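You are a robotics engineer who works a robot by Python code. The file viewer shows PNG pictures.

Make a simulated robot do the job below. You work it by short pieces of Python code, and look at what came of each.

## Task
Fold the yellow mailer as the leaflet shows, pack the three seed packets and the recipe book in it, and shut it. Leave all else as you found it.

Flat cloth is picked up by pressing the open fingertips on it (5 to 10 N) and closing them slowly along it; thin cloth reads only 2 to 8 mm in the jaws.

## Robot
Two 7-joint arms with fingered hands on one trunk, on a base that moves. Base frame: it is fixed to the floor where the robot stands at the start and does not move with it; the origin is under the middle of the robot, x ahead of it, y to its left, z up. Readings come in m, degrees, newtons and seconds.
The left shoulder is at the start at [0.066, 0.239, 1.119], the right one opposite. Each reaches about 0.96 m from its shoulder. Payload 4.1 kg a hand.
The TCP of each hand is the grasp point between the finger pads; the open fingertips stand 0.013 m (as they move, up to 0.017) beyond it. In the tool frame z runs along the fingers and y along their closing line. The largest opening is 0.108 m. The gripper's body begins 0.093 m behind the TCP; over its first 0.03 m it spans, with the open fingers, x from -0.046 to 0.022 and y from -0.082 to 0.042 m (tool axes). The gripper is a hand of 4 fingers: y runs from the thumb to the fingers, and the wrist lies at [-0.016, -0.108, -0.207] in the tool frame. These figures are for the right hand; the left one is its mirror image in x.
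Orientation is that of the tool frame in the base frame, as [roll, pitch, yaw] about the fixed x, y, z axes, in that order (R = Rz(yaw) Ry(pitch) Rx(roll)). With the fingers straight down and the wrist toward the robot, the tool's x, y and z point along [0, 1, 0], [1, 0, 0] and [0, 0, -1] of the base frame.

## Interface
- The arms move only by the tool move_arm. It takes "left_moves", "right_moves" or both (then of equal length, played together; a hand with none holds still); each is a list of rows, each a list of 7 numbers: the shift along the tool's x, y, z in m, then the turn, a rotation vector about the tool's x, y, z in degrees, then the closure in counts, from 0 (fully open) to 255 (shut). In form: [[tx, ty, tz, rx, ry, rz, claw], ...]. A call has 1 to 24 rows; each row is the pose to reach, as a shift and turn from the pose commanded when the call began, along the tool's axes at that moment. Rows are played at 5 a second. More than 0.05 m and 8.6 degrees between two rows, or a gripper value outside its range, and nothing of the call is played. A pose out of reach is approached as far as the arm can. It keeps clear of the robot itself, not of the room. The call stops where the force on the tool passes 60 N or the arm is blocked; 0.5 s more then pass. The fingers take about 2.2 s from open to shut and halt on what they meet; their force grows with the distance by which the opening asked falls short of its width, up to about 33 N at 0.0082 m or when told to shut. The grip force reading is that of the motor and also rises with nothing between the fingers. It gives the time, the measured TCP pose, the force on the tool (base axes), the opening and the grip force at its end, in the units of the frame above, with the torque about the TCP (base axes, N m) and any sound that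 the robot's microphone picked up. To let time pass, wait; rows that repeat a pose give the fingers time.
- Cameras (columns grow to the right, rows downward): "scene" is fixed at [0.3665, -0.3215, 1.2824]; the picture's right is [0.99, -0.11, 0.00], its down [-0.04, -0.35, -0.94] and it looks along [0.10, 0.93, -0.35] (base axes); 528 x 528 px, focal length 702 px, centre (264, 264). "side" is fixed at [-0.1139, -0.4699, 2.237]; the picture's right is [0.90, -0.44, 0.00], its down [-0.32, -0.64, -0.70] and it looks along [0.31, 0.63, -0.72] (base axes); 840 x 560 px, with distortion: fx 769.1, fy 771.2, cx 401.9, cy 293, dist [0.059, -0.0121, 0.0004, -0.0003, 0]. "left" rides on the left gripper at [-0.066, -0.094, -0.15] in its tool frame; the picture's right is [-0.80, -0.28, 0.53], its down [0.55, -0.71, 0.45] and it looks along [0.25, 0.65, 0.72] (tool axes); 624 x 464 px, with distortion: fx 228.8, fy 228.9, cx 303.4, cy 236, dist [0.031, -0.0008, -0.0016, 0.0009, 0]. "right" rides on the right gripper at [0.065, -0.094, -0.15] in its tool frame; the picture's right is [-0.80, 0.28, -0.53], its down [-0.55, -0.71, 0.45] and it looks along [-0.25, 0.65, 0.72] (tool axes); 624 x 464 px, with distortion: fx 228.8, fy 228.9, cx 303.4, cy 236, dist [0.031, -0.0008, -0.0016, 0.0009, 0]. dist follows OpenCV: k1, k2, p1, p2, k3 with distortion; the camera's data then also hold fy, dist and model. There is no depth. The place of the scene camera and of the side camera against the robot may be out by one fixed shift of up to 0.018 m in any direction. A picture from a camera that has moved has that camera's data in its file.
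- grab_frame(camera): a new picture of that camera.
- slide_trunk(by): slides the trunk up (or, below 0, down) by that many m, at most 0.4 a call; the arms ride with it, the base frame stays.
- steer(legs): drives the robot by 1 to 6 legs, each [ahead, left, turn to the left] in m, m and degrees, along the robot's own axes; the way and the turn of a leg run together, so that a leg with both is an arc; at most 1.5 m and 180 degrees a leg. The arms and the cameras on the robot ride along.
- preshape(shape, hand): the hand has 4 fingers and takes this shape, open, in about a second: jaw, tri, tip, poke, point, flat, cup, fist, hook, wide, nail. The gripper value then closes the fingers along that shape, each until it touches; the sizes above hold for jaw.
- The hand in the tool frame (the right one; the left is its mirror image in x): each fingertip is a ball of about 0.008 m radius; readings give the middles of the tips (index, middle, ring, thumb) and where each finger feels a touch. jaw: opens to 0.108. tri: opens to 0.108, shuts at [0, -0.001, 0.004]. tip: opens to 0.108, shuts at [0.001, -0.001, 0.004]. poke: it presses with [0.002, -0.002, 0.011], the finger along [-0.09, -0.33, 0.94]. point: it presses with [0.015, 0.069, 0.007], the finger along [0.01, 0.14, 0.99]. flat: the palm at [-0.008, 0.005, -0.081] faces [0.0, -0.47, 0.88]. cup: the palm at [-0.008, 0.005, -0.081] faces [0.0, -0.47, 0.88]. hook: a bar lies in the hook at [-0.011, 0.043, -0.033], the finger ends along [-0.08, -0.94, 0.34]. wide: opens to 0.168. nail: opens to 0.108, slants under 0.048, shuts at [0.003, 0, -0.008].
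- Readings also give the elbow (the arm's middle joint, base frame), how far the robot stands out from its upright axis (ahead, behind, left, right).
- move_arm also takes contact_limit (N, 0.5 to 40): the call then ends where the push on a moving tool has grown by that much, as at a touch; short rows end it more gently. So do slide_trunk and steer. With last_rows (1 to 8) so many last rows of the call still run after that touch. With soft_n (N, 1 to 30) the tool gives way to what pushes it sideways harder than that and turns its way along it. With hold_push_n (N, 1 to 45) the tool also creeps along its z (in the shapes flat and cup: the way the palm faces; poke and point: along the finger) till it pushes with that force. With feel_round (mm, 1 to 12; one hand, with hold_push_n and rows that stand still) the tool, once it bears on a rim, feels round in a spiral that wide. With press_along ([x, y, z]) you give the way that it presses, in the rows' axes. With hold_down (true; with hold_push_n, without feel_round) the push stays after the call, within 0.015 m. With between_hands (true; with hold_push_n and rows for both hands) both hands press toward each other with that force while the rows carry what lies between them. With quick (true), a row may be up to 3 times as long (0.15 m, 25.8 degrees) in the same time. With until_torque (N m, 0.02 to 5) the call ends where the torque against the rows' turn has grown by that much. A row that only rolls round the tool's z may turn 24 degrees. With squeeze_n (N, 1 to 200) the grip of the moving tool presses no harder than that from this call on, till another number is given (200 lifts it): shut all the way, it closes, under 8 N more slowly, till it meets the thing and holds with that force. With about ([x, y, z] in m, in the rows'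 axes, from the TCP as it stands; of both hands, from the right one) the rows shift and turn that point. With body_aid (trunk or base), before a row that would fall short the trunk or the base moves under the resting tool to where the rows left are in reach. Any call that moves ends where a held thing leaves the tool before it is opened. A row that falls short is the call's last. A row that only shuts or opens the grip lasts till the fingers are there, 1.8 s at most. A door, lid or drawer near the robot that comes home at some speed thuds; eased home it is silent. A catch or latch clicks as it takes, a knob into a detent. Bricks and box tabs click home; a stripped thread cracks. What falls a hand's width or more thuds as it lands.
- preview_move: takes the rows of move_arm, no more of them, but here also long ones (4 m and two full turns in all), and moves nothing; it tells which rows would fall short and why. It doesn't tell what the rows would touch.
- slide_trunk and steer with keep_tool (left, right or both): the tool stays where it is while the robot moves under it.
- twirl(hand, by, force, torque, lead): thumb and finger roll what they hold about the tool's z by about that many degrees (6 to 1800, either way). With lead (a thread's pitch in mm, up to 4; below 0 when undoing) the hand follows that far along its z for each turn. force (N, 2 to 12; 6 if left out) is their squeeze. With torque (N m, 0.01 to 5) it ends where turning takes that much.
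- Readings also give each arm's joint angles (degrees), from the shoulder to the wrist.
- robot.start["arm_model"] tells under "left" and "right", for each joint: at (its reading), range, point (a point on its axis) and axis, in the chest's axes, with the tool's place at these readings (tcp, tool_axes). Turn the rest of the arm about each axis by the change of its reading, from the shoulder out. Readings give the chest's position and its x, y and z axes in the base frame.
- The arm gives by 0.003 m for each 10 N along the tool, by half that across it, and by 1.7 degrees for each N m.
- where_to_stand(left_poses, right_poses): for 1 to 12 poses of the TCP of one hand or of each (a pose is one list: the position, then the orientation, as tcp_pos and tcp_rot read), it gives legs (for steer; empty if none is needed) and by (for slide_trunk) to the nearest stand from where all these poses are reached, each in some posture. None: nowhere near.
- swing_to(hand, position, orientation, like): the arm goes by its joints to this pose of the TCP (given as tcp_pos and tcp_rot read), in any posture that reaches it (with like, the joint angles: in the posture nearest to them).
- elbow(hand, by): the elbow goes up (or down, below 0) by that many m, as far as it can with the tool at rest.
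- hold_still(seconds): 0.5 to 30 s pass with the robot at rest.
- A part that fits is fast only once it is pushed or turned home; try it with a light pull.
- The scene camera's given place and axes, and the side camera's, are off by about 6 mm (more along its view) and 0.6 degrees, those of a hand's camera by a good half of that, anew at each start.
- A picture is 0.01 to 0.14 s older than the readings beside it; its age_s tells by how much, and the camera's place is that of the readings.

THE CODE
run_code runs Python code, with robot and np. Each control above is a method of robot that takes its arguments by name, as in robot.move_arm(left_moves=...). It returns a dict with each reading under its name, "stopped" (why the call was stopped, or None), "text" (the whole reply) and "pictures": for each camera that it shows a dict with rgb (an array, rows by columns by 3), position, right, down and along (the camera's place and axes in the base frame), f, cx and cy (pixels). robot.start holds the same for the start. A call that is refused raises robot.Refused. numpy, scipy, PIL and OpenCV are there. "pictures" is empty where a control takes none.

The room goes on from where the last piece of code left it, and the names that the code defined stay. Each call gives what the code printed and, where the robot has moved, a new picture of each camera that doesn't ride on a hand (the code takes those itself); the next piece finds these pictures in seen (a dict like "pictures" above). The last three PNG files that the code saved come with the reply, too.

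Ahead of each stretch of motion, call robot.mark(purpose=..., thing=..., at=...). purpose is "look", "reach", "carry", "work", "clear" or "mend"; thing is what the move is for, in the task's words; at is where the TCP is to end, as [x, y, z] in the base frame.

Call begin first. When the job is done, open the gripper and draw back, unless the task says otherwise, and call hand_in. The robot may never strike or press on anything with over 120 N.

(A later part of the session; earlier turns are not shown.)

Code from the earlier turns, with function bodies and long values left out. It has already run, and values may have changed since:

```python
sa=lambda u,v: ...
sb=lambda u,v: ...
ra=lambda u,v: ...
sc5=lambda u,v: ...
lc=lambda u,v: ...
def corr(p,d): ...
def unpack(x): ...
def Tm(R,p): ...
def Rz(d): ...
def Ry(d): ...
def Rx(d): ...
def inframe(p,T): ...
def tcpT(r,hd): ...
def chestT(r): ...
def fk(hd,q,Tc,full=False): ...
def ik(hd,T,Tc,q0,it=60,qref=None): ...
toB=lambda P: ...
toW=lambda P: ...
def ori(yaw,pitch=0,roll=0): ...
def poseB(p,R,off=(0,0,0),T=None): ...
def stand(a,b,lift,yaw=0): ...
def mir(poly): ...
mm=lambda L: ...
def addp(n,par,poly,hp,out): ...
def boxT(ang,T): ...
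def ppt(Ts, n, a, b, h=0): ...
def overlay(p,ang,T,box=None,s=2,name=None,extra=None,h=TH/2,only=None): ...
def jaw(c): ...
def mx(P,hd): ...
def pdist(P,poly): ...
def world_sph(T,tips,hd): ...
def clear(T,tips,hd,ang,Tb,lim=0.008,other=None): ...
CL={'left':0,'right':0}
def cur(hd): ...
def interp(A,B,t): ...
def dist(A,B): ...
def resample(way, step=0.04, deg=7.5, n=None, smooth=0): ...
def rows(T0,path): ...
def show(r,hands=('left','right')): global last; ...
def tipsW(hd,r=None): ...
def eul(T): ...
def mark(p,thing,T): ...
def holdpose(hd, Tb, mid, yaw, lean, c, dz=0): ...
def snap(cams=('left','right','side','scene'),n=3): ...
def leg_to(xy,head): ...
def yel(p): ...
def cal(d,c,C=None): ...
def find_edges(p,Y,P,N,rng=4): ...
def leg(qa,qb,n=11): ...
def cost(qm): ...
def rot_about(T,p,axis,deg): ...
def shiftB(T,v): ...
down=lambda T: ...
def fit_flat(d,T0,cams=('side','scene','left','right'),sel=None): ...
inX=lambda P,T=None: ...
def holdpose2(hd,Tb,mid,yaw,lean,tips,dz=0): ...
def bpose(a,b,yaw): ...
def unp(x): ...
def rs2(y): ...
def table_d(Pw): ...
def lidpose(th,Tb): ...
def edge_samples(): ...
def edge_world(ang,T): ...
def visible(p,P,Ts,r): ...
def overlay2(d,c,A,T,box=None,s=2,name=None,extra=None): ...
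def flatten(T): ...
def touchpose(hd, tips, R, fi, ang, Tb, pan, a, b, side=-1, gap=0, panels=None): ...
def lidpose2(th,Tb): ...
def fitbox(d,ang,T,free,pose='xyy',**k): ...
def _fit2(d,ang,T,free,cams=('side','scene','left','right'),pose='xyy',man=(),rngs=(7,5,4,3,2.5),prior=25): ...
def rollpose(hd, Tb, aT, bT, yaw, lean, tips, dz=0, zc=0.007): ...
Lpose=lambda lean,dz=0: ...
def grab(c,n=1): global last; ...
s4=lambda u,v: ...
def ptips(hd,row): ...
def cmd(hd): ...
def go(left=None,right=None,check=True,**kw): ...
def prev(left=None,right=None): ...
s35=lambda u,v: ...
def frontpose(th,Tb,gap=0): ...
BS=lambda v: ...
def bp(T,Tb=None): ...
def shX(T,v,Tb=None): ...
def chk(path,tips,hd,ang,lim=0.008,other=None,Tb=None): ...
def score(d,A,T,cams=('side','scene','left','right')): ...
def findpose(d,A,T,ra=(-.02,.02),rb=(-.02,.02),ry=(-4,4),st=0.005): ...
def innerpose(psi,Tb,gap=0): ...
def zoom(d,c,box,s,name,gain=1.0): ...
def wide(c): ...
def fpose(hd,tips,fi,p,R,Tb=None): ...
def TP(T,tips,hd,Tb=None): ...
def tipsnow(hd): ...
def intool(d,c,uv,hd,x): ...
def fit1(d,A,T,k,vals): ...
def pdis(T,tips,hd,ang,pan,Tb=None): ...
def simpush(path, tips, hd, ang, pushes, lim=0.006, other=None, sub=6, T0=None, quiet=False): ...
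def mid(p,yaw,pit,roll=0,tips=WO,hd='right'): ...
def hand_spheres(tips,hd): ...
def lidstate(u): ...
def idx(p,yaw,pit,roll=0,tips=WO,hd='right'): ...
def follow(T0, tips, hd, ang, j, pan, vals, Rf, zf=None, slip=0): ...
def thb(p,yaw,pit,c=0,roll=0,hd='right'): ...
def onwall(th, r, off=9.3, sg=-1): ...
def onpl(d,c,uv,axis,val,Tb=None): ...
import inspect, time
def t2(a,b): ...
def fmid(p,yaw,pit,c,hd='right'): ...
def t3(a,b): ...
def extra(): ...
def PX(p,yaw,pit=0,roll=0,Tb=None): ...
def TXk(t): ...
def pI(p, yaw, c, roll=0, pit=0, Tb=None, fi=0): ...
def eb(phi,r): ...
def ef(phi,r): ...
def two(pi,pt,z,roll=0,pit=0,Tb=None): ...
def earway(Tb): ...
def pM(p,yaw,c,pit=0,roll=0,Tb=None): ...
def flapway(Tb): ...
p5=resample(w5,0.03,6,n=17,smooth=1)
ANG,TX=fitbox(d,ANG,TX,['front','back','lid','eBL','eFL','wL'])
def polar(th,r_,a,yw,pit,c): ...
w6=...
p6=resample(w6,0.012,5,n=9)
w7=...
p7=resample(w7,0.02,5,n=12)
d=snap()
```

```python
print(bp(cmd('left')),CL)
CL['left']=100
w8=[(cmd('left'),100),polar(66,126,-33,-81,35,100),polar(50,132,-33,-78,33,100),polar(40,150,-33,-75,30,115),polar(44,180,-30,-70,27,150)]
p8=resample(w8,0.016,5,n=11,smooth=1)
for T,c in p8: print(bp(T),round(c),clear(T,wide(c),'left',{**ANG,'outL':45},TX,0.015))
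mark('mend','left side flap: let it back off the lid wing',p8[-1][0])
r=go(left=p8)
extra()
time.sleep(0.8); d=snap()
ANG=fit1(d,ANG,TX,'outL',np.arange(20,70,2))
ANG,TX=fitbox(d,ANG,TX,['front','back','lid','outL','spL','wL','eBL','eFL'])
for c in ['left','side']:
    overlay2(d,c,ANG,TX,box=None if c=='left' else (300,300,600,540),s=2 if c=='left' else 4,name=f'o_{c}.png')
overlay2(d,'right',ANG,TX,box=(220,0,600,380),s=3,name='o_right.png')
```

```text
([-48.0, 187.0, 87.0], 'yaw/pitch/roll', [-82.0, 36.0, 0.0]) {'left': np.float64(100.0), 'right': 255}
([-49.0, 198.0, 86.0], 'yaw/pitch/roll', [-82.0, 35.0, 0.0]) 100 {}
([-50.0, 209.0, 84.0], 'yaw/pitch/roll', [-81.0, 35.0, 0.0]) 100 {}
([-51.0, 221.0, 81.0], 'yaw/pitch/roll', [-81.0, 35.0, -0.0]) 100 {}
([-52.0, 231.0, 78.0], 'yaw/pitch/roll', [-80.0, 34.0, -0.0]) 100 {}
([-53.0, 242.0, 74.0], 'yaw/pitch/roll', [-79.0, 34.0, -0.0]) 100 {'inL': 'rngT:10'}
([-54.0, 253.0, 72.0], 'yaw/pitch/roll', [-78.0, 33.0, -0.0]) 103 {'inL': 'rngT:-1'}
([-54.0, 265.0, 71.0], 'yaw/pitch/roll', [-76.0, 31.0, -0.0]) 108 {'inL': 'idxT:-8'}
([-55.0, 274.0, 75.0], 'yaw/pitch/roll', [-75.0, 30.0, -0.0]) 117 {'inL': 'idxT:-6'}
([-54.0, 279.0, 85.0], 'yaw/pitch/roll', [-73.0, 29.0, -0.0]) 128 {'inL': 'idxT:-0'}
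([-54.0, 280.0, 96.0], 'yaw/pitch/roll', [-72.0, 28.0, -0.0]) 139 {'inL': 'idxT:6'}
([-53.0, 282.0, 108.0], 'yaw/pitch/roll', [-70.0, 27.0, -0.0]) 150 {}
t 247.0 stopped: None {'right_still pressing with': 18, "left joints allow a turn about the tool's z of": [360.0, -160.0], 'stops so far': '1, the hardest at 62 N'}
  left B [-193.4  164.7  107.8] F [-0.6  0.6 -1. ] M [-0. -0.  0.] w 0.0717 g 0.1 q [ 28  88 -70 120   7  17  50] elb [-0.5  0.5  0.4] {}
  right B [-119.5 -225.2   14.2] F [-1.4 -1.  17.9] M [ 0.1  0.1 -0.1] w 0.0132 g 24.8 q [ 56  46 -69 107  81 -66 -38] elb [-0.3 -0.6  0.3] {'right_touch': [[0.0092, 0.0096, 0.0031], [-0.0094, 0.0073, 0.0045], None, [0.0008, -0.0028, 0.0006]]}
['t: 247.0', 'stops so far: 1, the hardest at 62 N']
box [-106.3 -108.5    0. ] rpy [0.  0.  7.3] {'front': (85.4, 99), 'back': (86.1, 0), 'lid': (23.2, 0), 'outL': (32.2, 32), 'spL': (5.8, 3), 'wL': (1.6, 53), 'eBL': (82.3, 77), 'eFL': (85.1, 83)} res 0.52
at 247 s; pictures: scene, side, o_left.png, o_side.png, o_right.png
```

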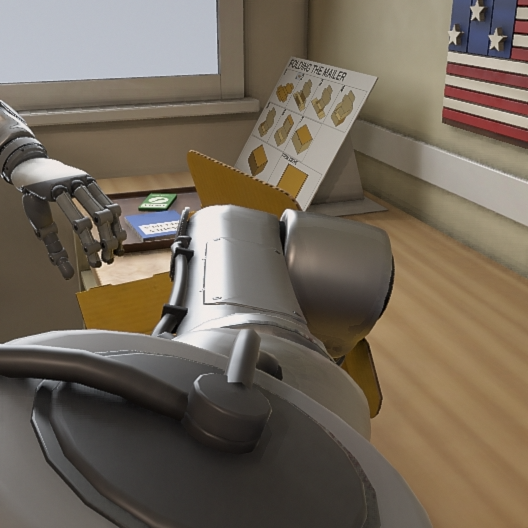

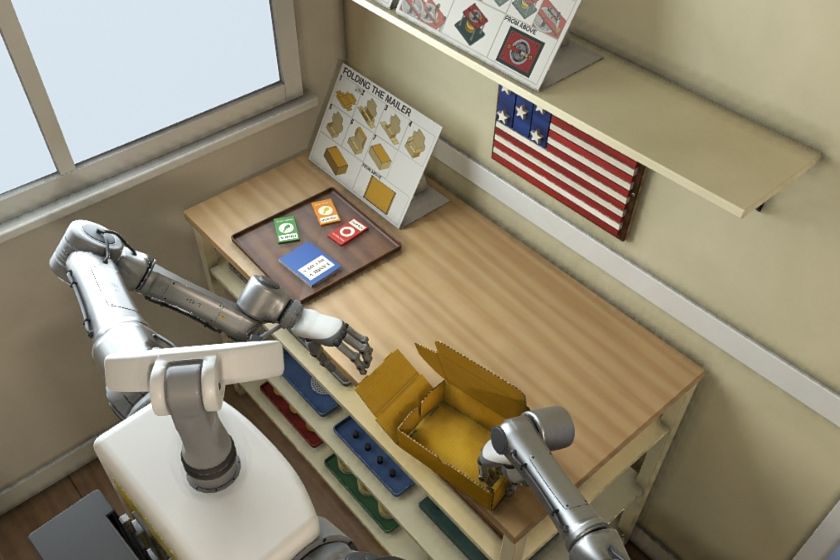

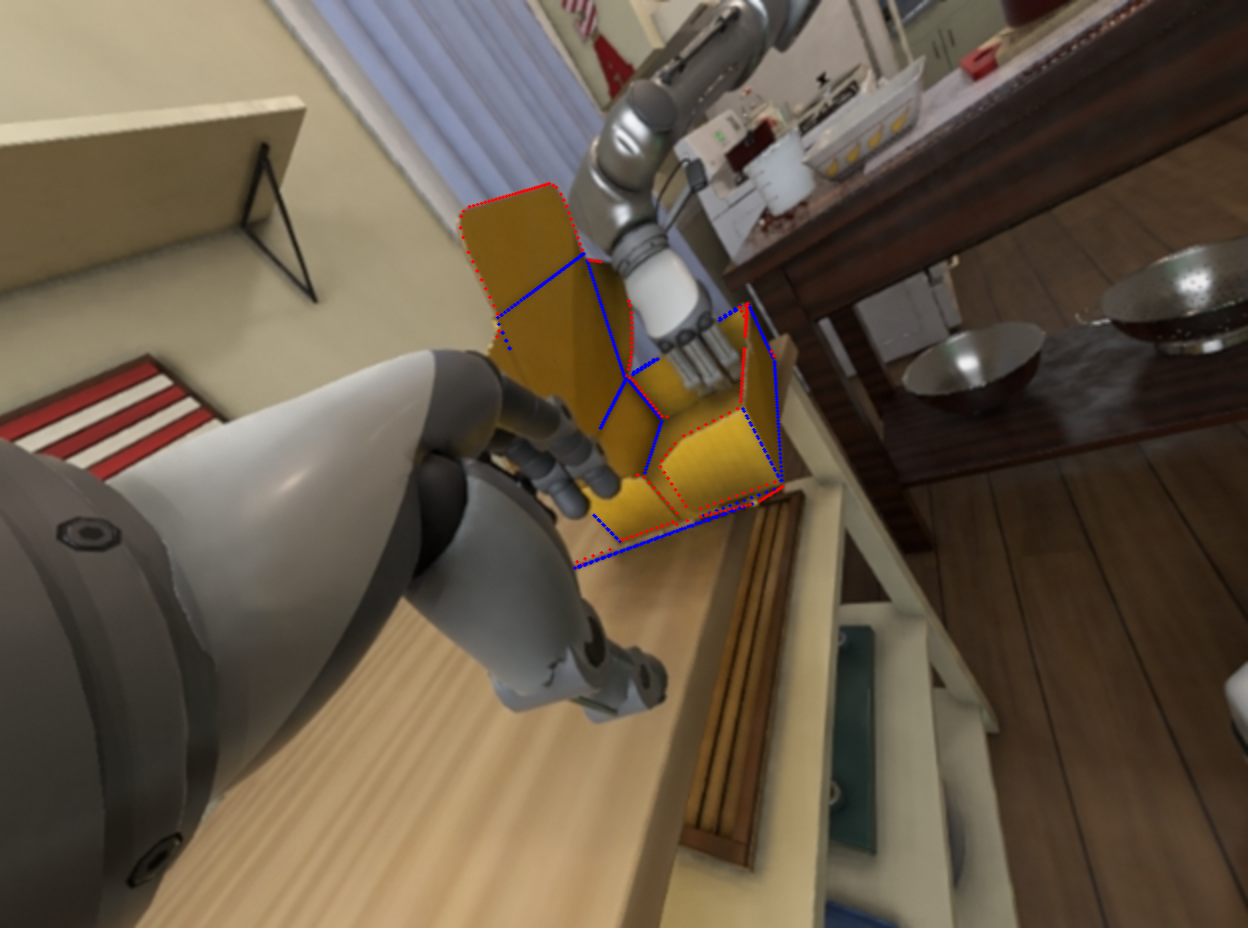

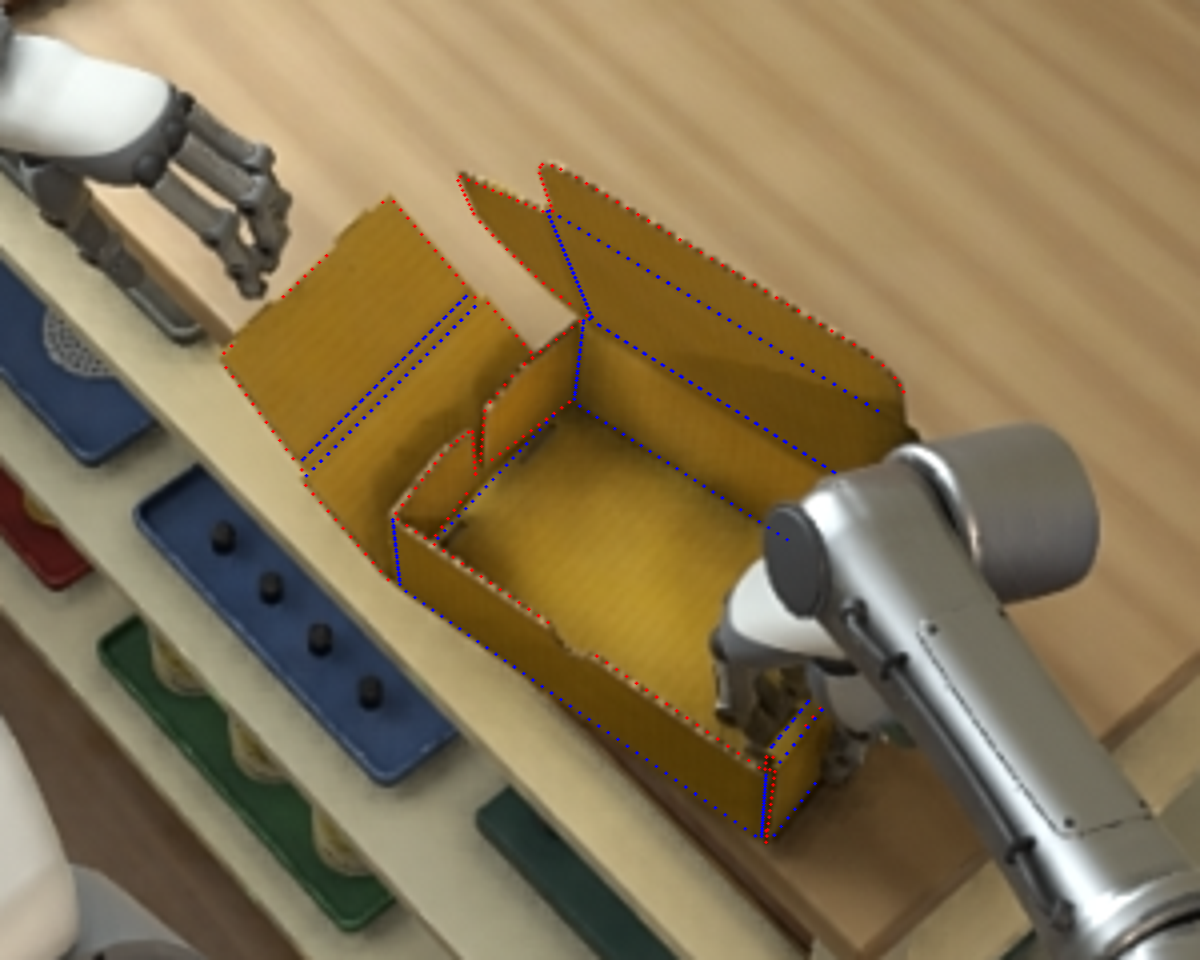

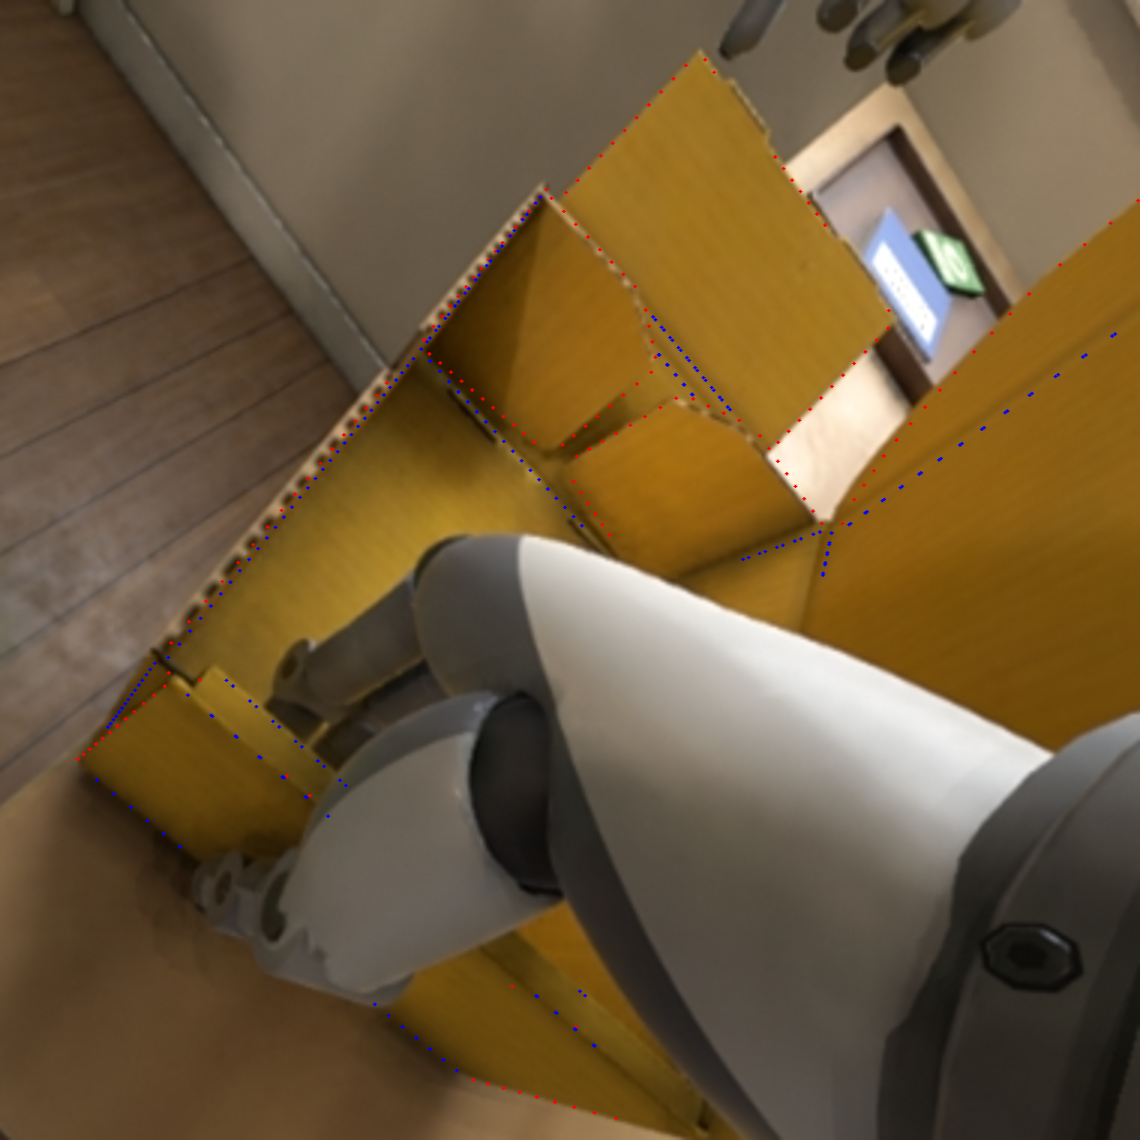

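```python
def lidp(lam,s,b,yw,pit,c):
    l=np.radians(lam); return pM((81+s*np.sin(l)-9.5*np.cos(l),b,71+s*np.cos(l)+9.5*np.sin(l)),yw,c,pit)
wa=[(cmd('left'),150),pM((-25,190,160),-60,165,31),pM((-5,110,180),-45,175,35),lidp(-25,115,78,-38,36,180)]
pa=resample(wa,0.025,6,n=8,smooth=1)
wb=[pa[-1]]+[lidp(l,115,75,-38,pit,180) for l,pit in [(-15,36),(0,35),(15,33),(30,30),(45,27),(55,25)]]
pb=resample(wb,0.015,5,n=11)
A_=simpush(pa+pb,wide,'left',dict(ANG),{'lid':('lid',-1)},lim=0.015,T0=cmd('left'))
print(prev(left=pa+pb))
```

```text
0 [-26.0, 226.0, 137.0] {'lid': 23} {} {}
1 [-25.0, 206.0, 150.0] {'lid': 23} {} {}
2 [-22.0, 185.0, 159.0] {'lid': 23} {} {}
3 [-18.0, 162.0, 167.0] {'lid': 23} {} {}
4 [-12.0, 140.0, 173.0] {'lid': 23} {} {}
5 [-4.0, 117.0, 176.0] {'lid': 23} {} {}
6 [7.0, 96.0, 176.0] {'lid': 23} {} {'lid': 'rng2:4', 'tuck': 'rng2:6', 'wL': 'rng2:5'}
7 [24.0, 78.0, 171.0] {'lid': 18} {'lid': ('rng2', [299, 97])} {'tuck': 'rng1:1', 'wL': 'rng2:7'}
8 [37.0, 76.0, 177.0] {'lid': 13} {'lid': ('rng2', [297, 94])} {'tuck': 'rng2:1', 'wL': 'rng2:9'}
9 [50.0, 75.0, 181.0] {'lid': 7} {'lid': ('rng2', [284, 90])} {'tuck': 'rng2:3', 'wL': 'rng2:10'}
10 [64.0, 75.0, 184.0] {'lid': 1} {'lid': ('rng2', [286, 90])} {'tuck': 'rng2:4', 'wL': 'rng2:11'}
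11 [78.0, 75.0, 186.0] {'lid': -5} {'lid': ('rng2', [287, 89])} {'tuck': 'rng2:5', 'wL': 'rng2:12'}
12 [93.0, 75.0, 185.0] {'lid': -11} {'lid': ('rngT', [267, 91])} {'tuck': 'rng2:5', 'wL': 'rngT:11'}
13 [107.0, 75.0, 183.0] {'lid': -18} {'lid': ('rngT', [269, 91])} {'tuck': 'rng2:7', 'wL': 'rngT:11'}
14 [121.0, 75.0, 178.0] {'lid': -25} {'lid': ('rngT', [270, 90])} {'tuck': 'rng2:9', 'wL': 'rngT:11'}
15 [135.0, 75.0, 172.0] {'lid': -32} {'lid': ('rngT', [271, 90])} {'tuck': 'rng2:10', 'wL': 'rngT:11'}
16 [147.0, 75.0, 164.0] {'lid': -39} {'lid': ('rngT', [271, 90])} {'tuck': 'rng2:12', 'wL': 'rngT:11'}
17 [159.0, 75.0, 155.0] {'lid': -46} {'lid': ('rngT', [273, 90])} {'tuck': 'rngT:14', 'wL': 'rngT:12'}
18 [170.0, 75.0, 145.0] {'lid': -53} {'lid': ('rngT', [273, 90])} {'tuck': 'rngT:15', 'wL': 'th3:10'}
every row is in reach
True
at 247 s; pictures: scene, side
```

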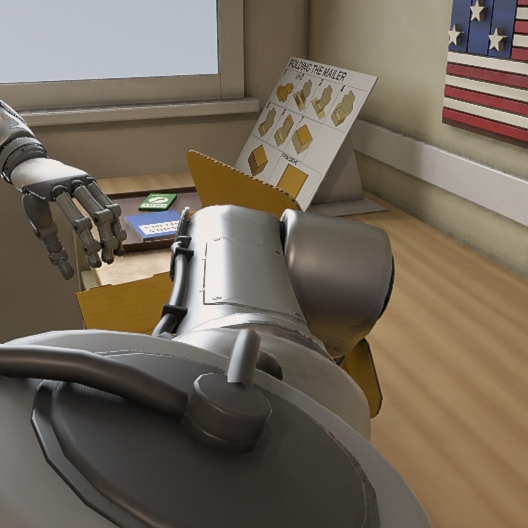

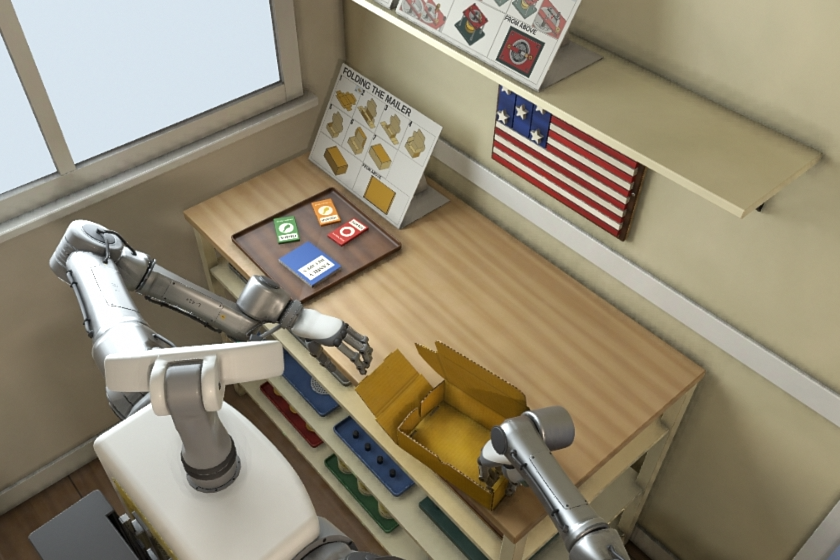

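```python
wa=[(cmd('left'),150),pM((-25,190,158),-60,165,31),pM((-5,110,172),-45,175,35),lidp(-31,108,80,-38,36,180)]
pa=resample(wa,0.025,6,n=7,smooth=1)
wb=[pa[-1]]+[lidp(l,107,68,-38,pit,180) for l,pit in [(-15,36),(0,35),(15,33),(30,30),(45,27),(52,25)]]
pb=resample(wb,0.015,5,n=11)
print([clear(T,wide(c),'left',ANG,TX,0.01) for T,c in pa])
mark('reach','lid of the mailer',pa[-1][0])
r=go(left=pa)
mark('work','lid: bend it back clear of the side wall',pb[-1][0])
r=go(left=pb,contact_limit=4.5)
extra(); print(bp(cur('left')))
time.sleep(0.8); d=snap()
ANG=fit1(d,ANG,TX,'lid',np.arange(-60,20,2))
ANG,TX=fitbox(d,ANG,TX,['front','back','lid','outL','wL','wR','tuck'])
for c in ['left','side']:
    overlay2(d,c,ANG,TX,box=None if c=='left' else (300,300,600,540),s=2 if c=='left' else 4,name=f'o_{c}.png')
overlay2(d,'right',ANG,TX,box=(220,0,600,380),s=3,name='o_right.png')
```

```text
[{}, {}, {}, {}, {}, {}, {'lid': 'rng1:-3', 'tuck': 'rng1:-3', 'wL': 'rng2:1'}]
t 248.9 stopped: None {'right_still pressing with': 18, "left joints allow a turn about the tool's z of": [230.0, -80.0], 'stops so far': '1, the hardest at 62 N'}
  left B [-128.5  -20.7  141.8] F [0.  0.4 0.1] M [-0. -0. -0.] w 0.049 g 0.1 q [ 16  42 -50 131 -11 -48  53] elb [-0.5  0.4  0.1] {}
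  right B [-119.4 -225.3   14.1] F [-0.6 -0.5 17.9] M [ 0.1  0.1 -0.1] w 0.0131 g 24.8 q [ 56  46 -69 107  81 -66 -38] elb [-0.3 -0.6  0.3] {'right_touch': [[0.0095, 0.0094, 0.0029], [-0.0093, 0.0065, 0.0047], [-0.0274, 0.0027, 0.0], [0.0008, -0.0027, 0.0005]]}
t 255.6 stopped: None {'right_still pressing with': 18, "left joints allow a turn about the tool's z of": [50.0, -120.0], 'stops so far': '1, the hardest at 62 N'}
  left B [ 11.2 -14.3 132. ] F [-0.9  0.5  1.3] M [-0.  -0.1 -0. ] w 0.0493 g 0.1 q [ 38  43 -53 112  15 -46  49] elb [-0.4  0.4  0.2] {'left_touch': [None, None, [0.0308, 0.0337, 0.0084], None]}
  right B [-119.4 -225.3   14. ] F [-0.1  0.4 18.4] M [ 0.1  0.1 -0.1] w 0.0128 g 24.5 q [ 56  46 -69 108  81 -66 -38] elb [-0.3 -0.6  0.3] {'right_touch': [[0.0086, 0.0088, 0.0029], [-0.0085, 0.0072, 0.0052], [-0.0269, 0.0035, 0.0001], [0.0013, -0.0031, 0.0001]]}
['t: 255.6', 'stops so far: 1, the hardest at 62 N']
([129.0, 78.0, 132.0], 'yaw/pitch/roll', [-38.0, 25.0, -0.0])
box [-106.2 -108.     0. ] rpy [0.  0.  7.3] {'front': (84.8, 66), 'back': (85.2, 0), 'lid': (-48.8, 0), 'outL': (32.1, 21), 'wL': (0.0, 47), 'wR': (11.9, 73), 'tuck': (-3.5, 114)} res 0.52
at 256 s; pictures: scene, side, o_left.png, o_side.png, o_right.png
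```

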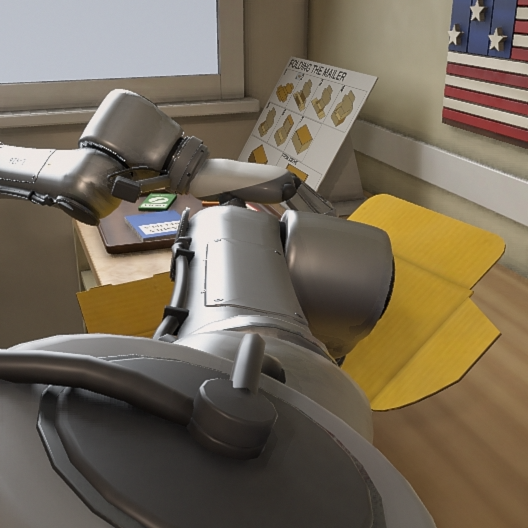

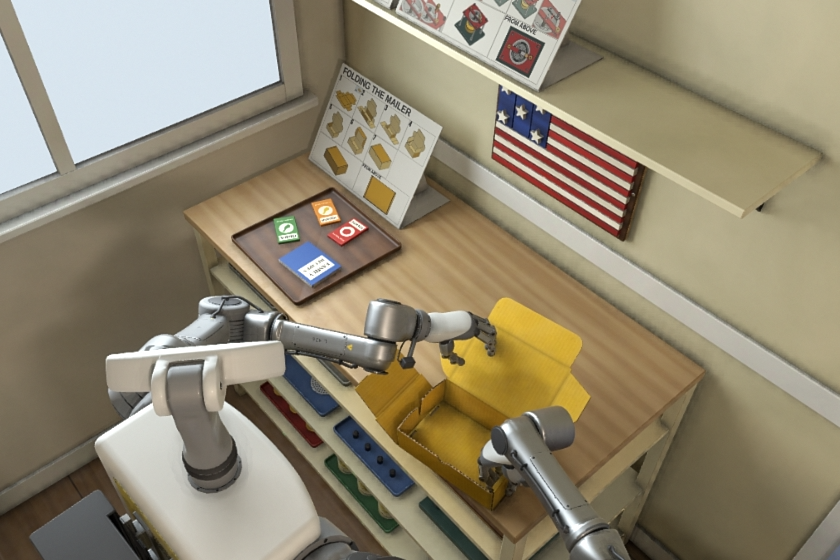

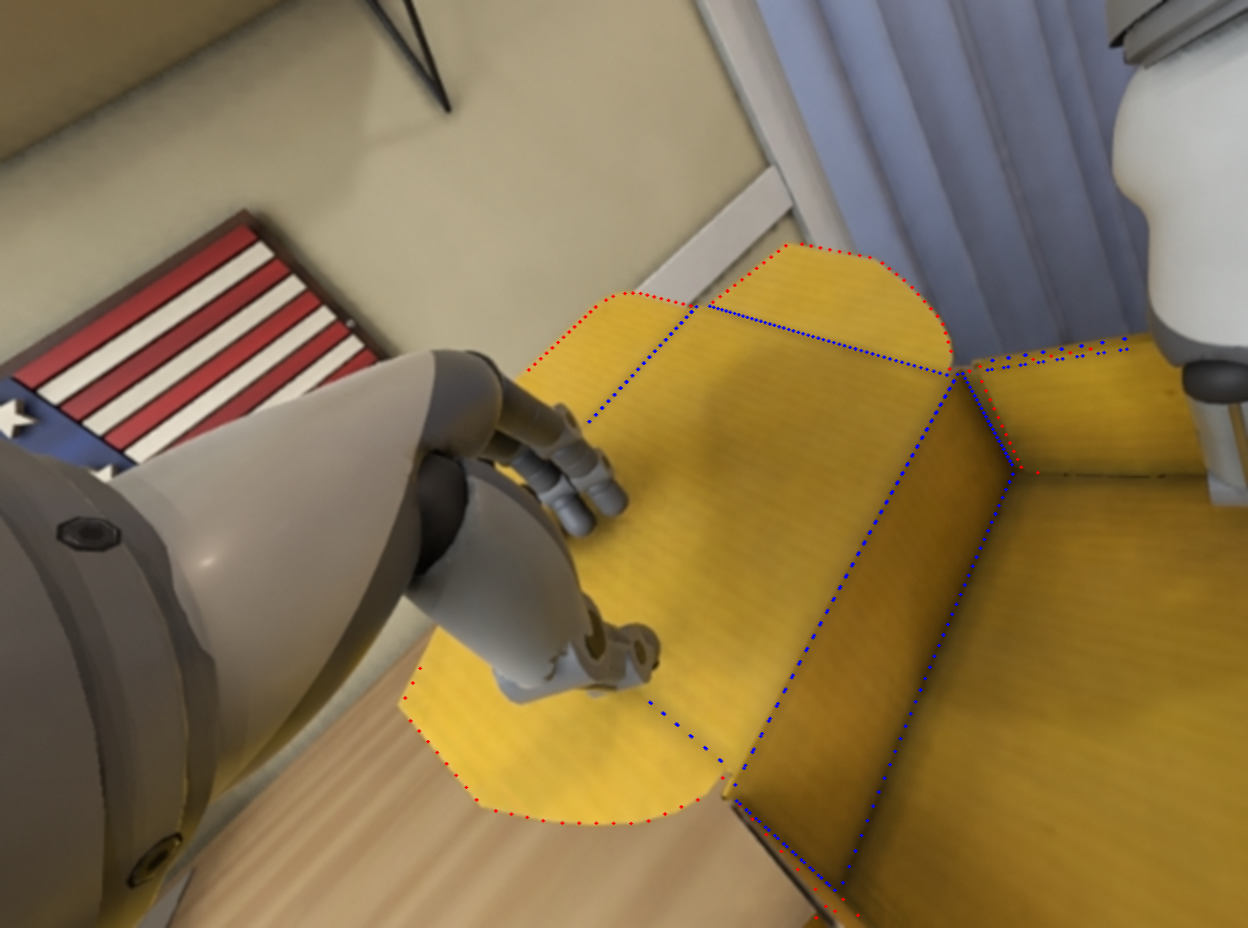

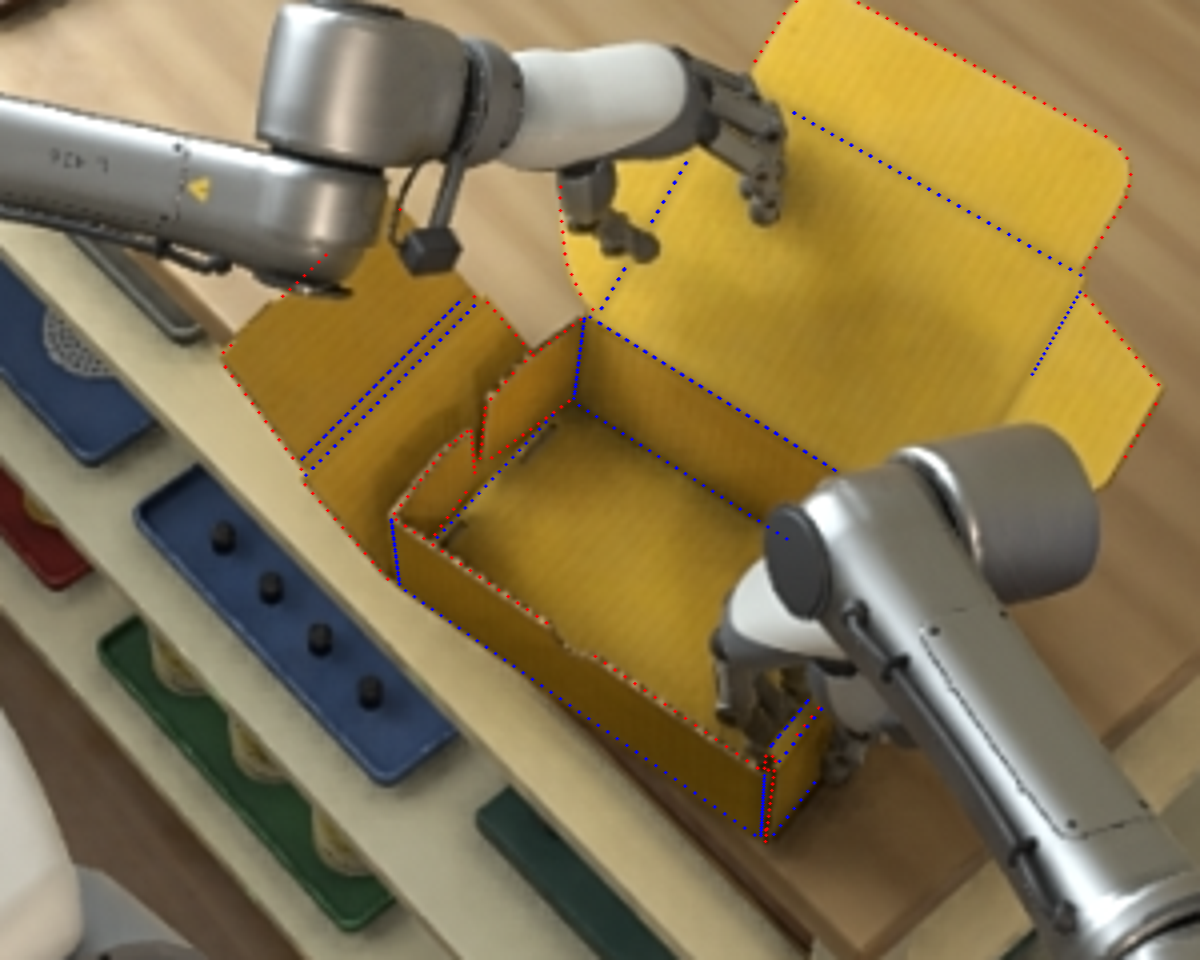

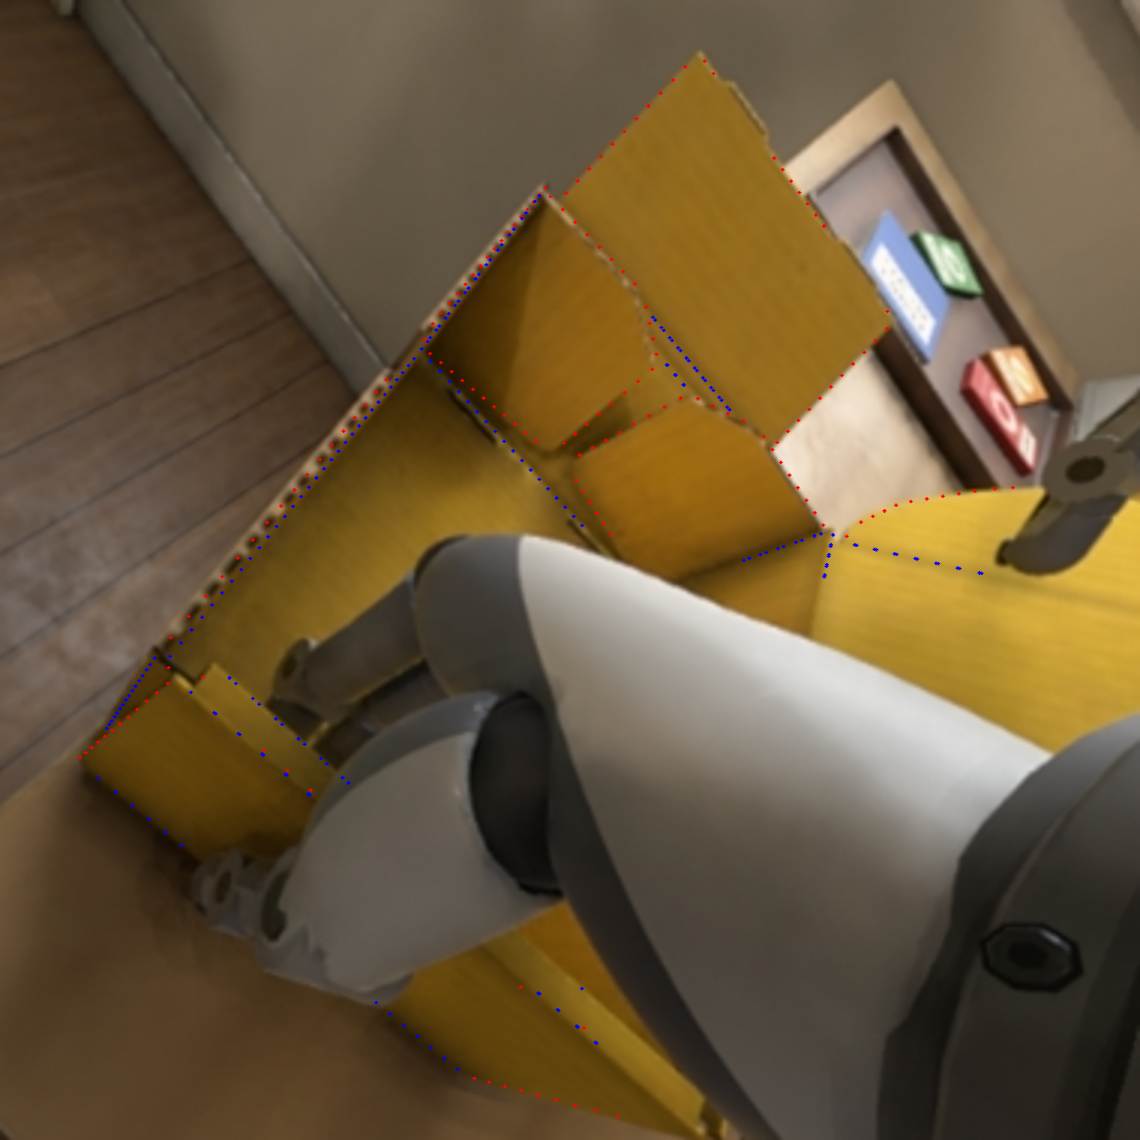

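```python
wc=[(cmd('left'),180),lidp(35,107,72,-39,28,180),lidp(18,107,82,-42,31,175),pM((75,115,172),-48,165,32),pM((35,170,160),-58,150,33)]
pc=resample(wc,0.018,5,n=11,smooth=1)
print([clear(T,wide(c),'left',{**ANG,'lid':-10},TX,0.012) for T,c in pc][5:])
mark('clear','lid of the mailer',pc[-1][0])
r=go(left=pc)
extra(); print(bp(cur('left')))
time.sleep(0.8); d=snap()
ANG=fit1(d,ANG,TX,'lid',np.arange(-50,20,2))
ANG,TX=fitbox(d,ANG,TX,['front','back','lid','outL','wL','wR','tuck','eBL','eFL'])
for c in ['left','side']:
    overlay2(d,c,ANG,TX,box=None if c=='left' else (300,260,620,540),s=2 if c=='left' else 4,name=f'o_{c}.png')
```

```text
[{'wL': 'rngT:8'}, {}, {}, {}, {}, {}]
t 258.2 stopped: None {'right_still pressing with': 18, "left joints allow a turn about the tool's z of": [280.0, -110.0], 'stops so far': '1, the hardest at 62 N'}
  left B [-126.9   89.   139.9] F [0.3 0.1 0.6] M [-0.   0.1 -0. ] w 0.0687 g 0.2 q [ 21  72 -51 126  21  -9  40] elb [-0.5  0.5  0.3] {}
  right B [-119.4 -225.2   13.9] F [-1.1 -0.9 17.6] M [ 0.1  0.  -0.1] w 0.0128 g 25.0 q [ 56  46 -69 107  81 -66 -38] elb [-0.3 -0.6  0.3] {'right_touch': [[0.0087, 0.0091, 0.0034], [-0.0072, 0.0063, 0.0051], [-0.0267, 0.0031, 0.0003], [0.0013, -0.0025, 0.0003]]}
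['t: 258.2', 'stops so far: 1, the hardest at 62 N']
([5.0, 198.0, 140.0], 'yaw/pitch/roll', [-58.0, 33.0, 0.0])
box [-106.2 -108.3    0. ] rpy [0.  0.  7.2] {'front': (82.6, 73), 'back': (86.9, 0), 'lid': (-24.3, 0), 'outL': (32.2, 39), 'wL': (-1.0, 59), 'wR': (11.5, 66), 'tuck': (0.6, 127), 'eBL': (79.3, 88), 'eFL': (83.9, 86)} res 0.46
at 258 s; pictures: scene, side, o_left.png, o_side.png
```

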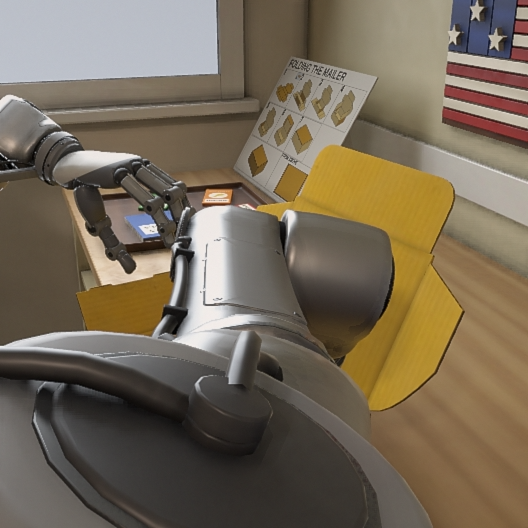

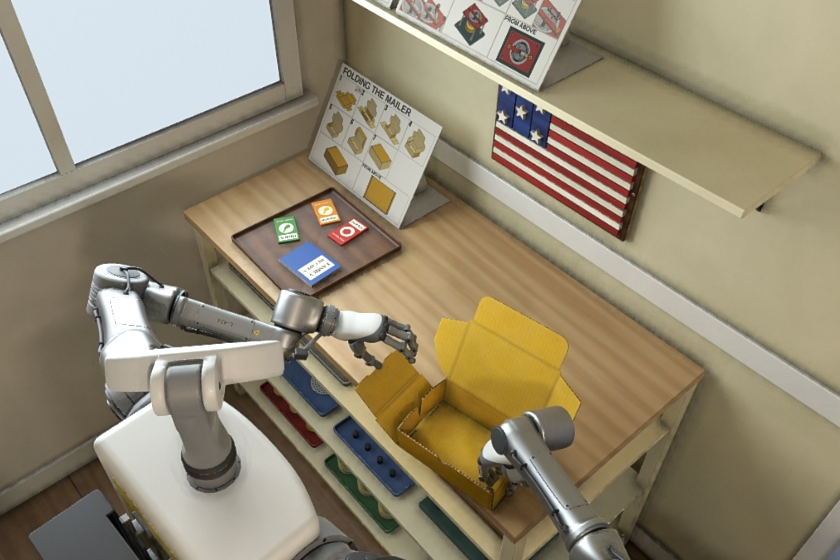

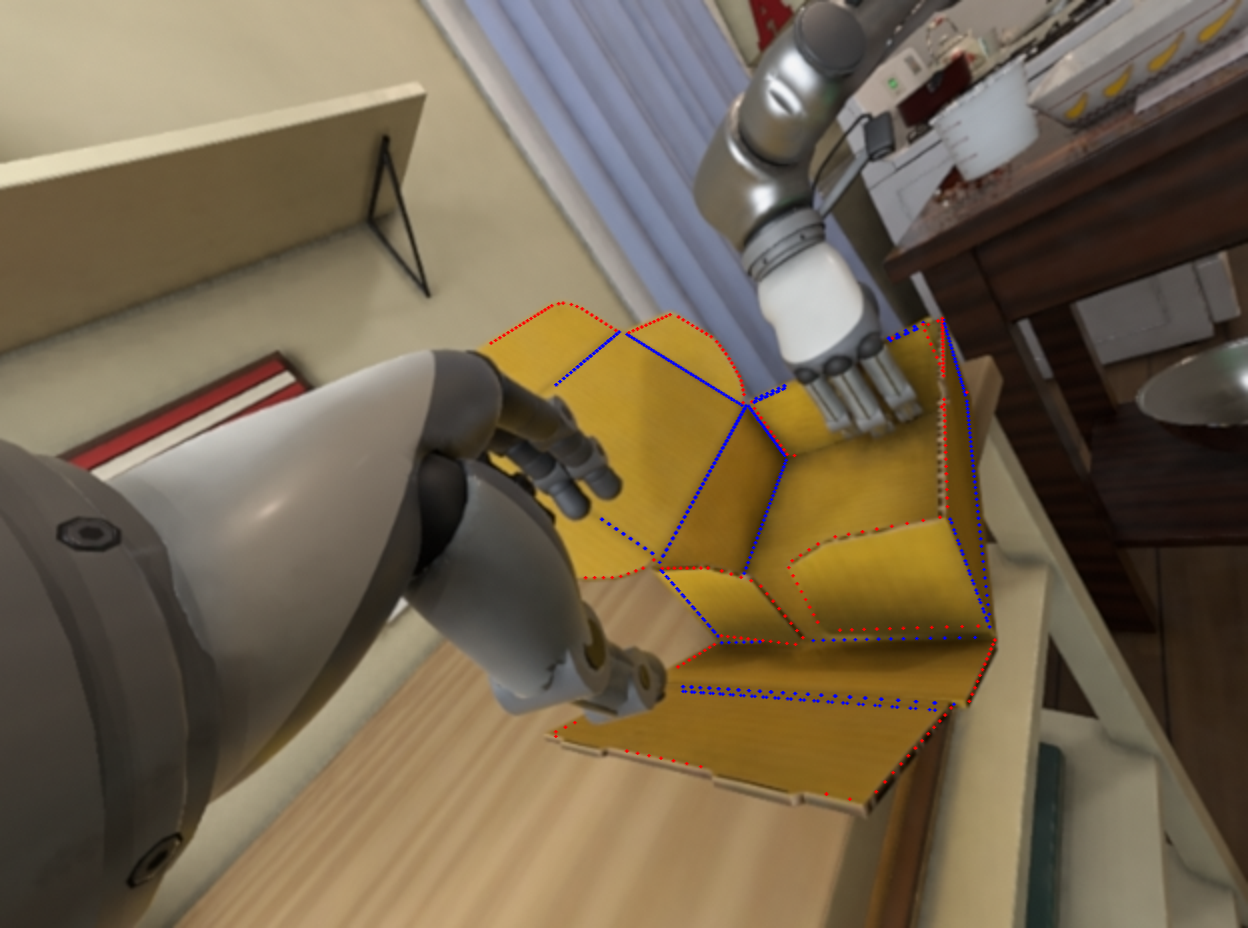

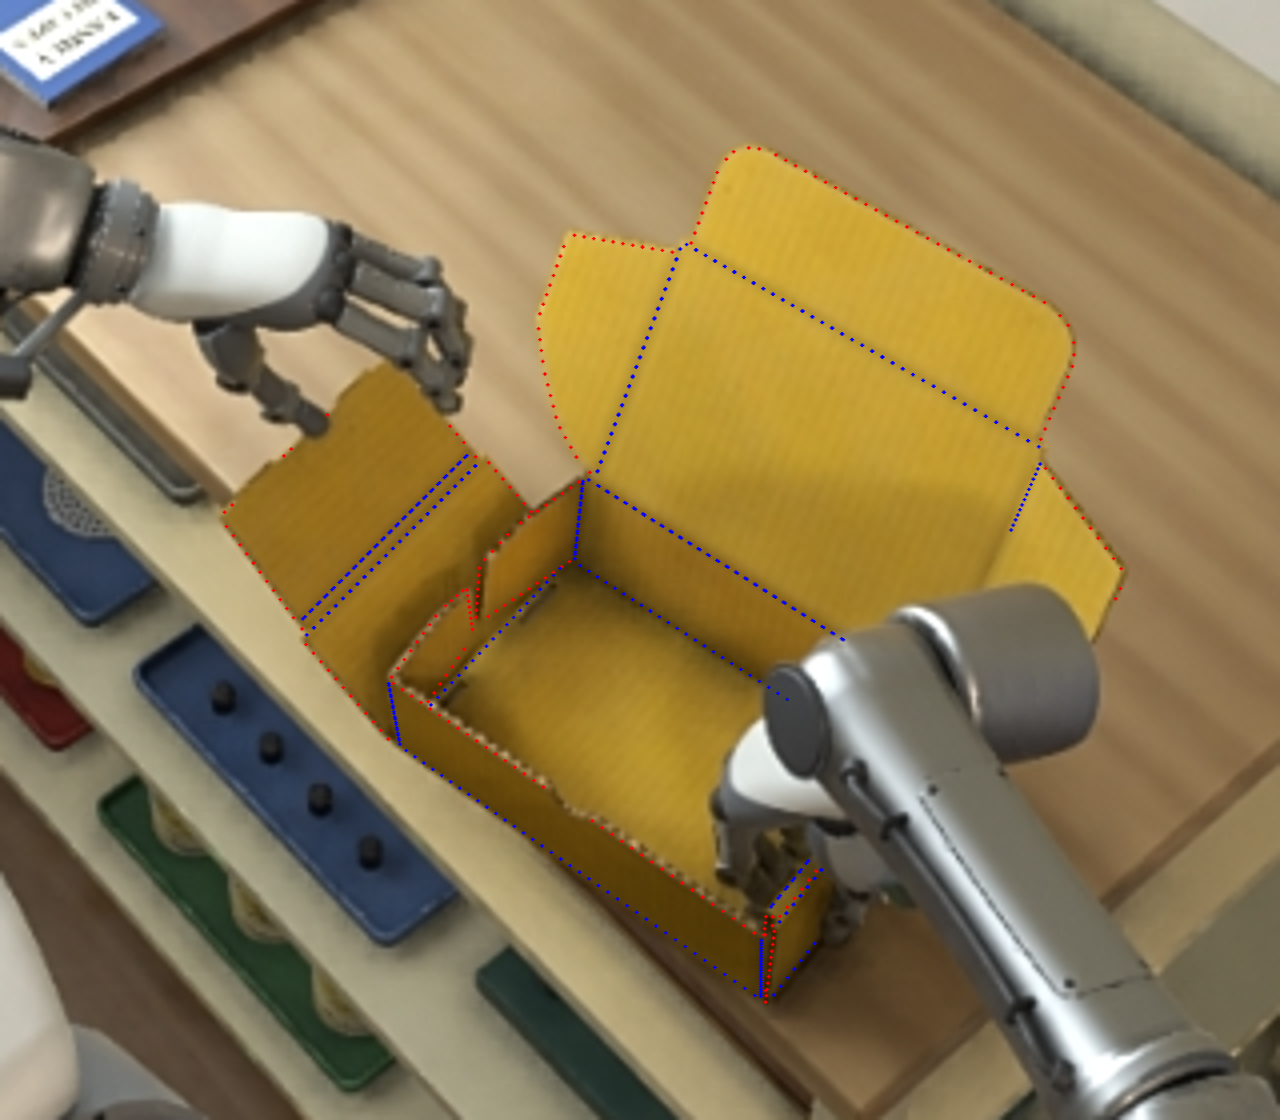

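```python
wd=[(cmd('left'),150),pM((5,238,142),-68,150,33),pM((-18,280,104),-76,150,34),pM((-27,274,66),-79,150,35),polar(26,136,-27,-80,35,150)]
pd_=resample(wd,0.025,6,n=9,smooth=1)
print([clear(T,wide(c),'left',ANG,TX,0.015) for T,c in pd_])
we=[pd_[-1],polar(35,129,-25,-81,35,145),polar(50,126,-24,-82,35,135),polar(68,124,-22,-84,35,120),polar(85.5,123,-20,-86,34,105)]
pe=resample(we,0.016,5,n=10)
A_=simpush(pe,wide,'left',{**ANG,'eBL':90,'eFL':90},{'outL':('inL',1)},lim=0.015,T0=pd_[-1][0])
def rollp(ps,s,yw,pit,c=100,a=-20):
    t=np.radians(ps); return pM((a,116.5-s*np.sin(t)+9.5*np.cos(t),72+s*np.cos(t)+9.5*np.sin(t)),yw,c,pit)
wf=[pe[-1],rollp(15,52,-87,32),rollp(30,52,-88,30),rollp(45,52,-89,27),rollp(60,53,-90,24),rollp(75,53,-90,20),rollp(90,54,-90,16),rollp(105,55,-90,11),rollp(120,56,-90,5),rollp(135,57,-90,-1),rollp(148,58,-90,-6)]
pf=wf[1:]
A=dict(ANG); A.update(outL=91,eBL=90,eFL=90)
for T,c in pf:
    for psi in np.arange(0,175,1.):
        A.update(spL=min(psi,112),inL=max(0,psi-112))
        cl=clear(T,wide(c),'left',A,TX,0.0)
        if 'inL' not in cl and psi>0:
            # make sure the hand is on the outer side
            pass
    best=None
    for psi in np.arange(174,-1,-1.):
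        A.update(spL=min(psi,112),inL=max(0,psi-112))
        if 'inL' in clear(T,wide(c),'left',A,TX,0.0): best=psi+1; break
    A.update(spL=min(best,112),inL=max(0,best-112))
    print(bp(T),best,clear(T,wide(c),'left',A,TX,0.012))
print(prev(left=pd_[::3]+[pd_[-1]]+pe[1::3]+pf))
```

```text
[{}, {}, {}, {}, {}, {}, {}, {'inL': 'mid2:10'}, {'inL': 'mid2:-9'}]
0 [-26.0, 231.0, 66.0] {'outL': 42} {'outL': ('mid2', [26, 274])} {}
1 [-25.0, 221.0, 75.0] {'outL': 47} {'outL': ('mid2', [25, 273])} {}
2 [-24.0, 212.0, 84.0] {'outL': 51} {'outL': ('mid2', [25, 274])} {}
3 [-24.0, 202.0, 92.0] {'outL': 56} {'outL': ('mid2', [24, 270])} {}
4 [-23.0, 191.0, 99.0] {'outL': 61} {'outL': ('mid2', [24, 270])} {}
5 [-23.0, 179.0, 106.0] {'outL': 66} {'outL': ('mid2', [23, 260])} {}
6 [-22.0, 167.0, 112.0] {'outL': 71} {'outL': ('mid2', [22, 262])} {}
7 [-21.0, 154.0, 116.0] {'outL': 76} {'outL': ('mid2', [21, 261])} {}
8 [-21.0, 141.0, 118.0] {'outL': 82} {'outL': ('idxT', [40, 239])} {}
9 [-20.0, 128.0, 121.0] {'outL': 88} {'outL': ('idxT', [39, 240])} {}
([-33.0, 164.0, 97.0], 'yaw/pitch/roll', [-87.0, 32.0, -0.0]) 15.0 {'inL': 'idxT:0'}
([-32.0, 151.0, 96.0], 'yaw/pitch/roll', [-88.0, 30.0, 0.0]) 30.0 {'inL': 'idxT:1'}
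([-31.0, 141.0, 92.0], 'yaw/pitch/roll', [-89.0, 27.0, 0.0]) 45.0 {'inL': 'midT:1'}
([-30.0, 131.0, 86.0], 'yaw/pitch/roll', [-90.0, 24.0, 0.0]) 60.0 {'inL': 'midT:1'}
([-30.0, 125.0, 78.0], 'yaw/pitch/roll', [-90.0, 20.0, 0.0]) 75.0 {'inL': 'idxT:1'}
([-30.0, 120.0, 69.0], 'yaw/pitch/roll', [-90.0, 16.0, -0.0]) 90.0 {'inL': 'idxT:1'}
([-30.0, 120.0, 60.0], 'yaw/pitch/roll', [-90.0, 11.0, 0.0]) 105.0 {'inL': 'idxT:1'}
([-30.0, 122.0, 51.0], 'yaw/pitch/roll', [-90.0, 5.0, 0.0]) 121.0 {'inL': 'idxT:1'}
([-30.0, 128.0, 43.0], 'yaw/pitch/roll', [-90.0, -1.0, 0.0]) 138.0 {'inL': 'idxT:1'}
([-30.0, 136.0, 38.0], 'yaw/pitch/roll', [-90.0, -6.0, 0.0]) 152.0 {'inL': 'idxT:0'}
every row is in reach
True
at 258 s; pictures: scene, side
```

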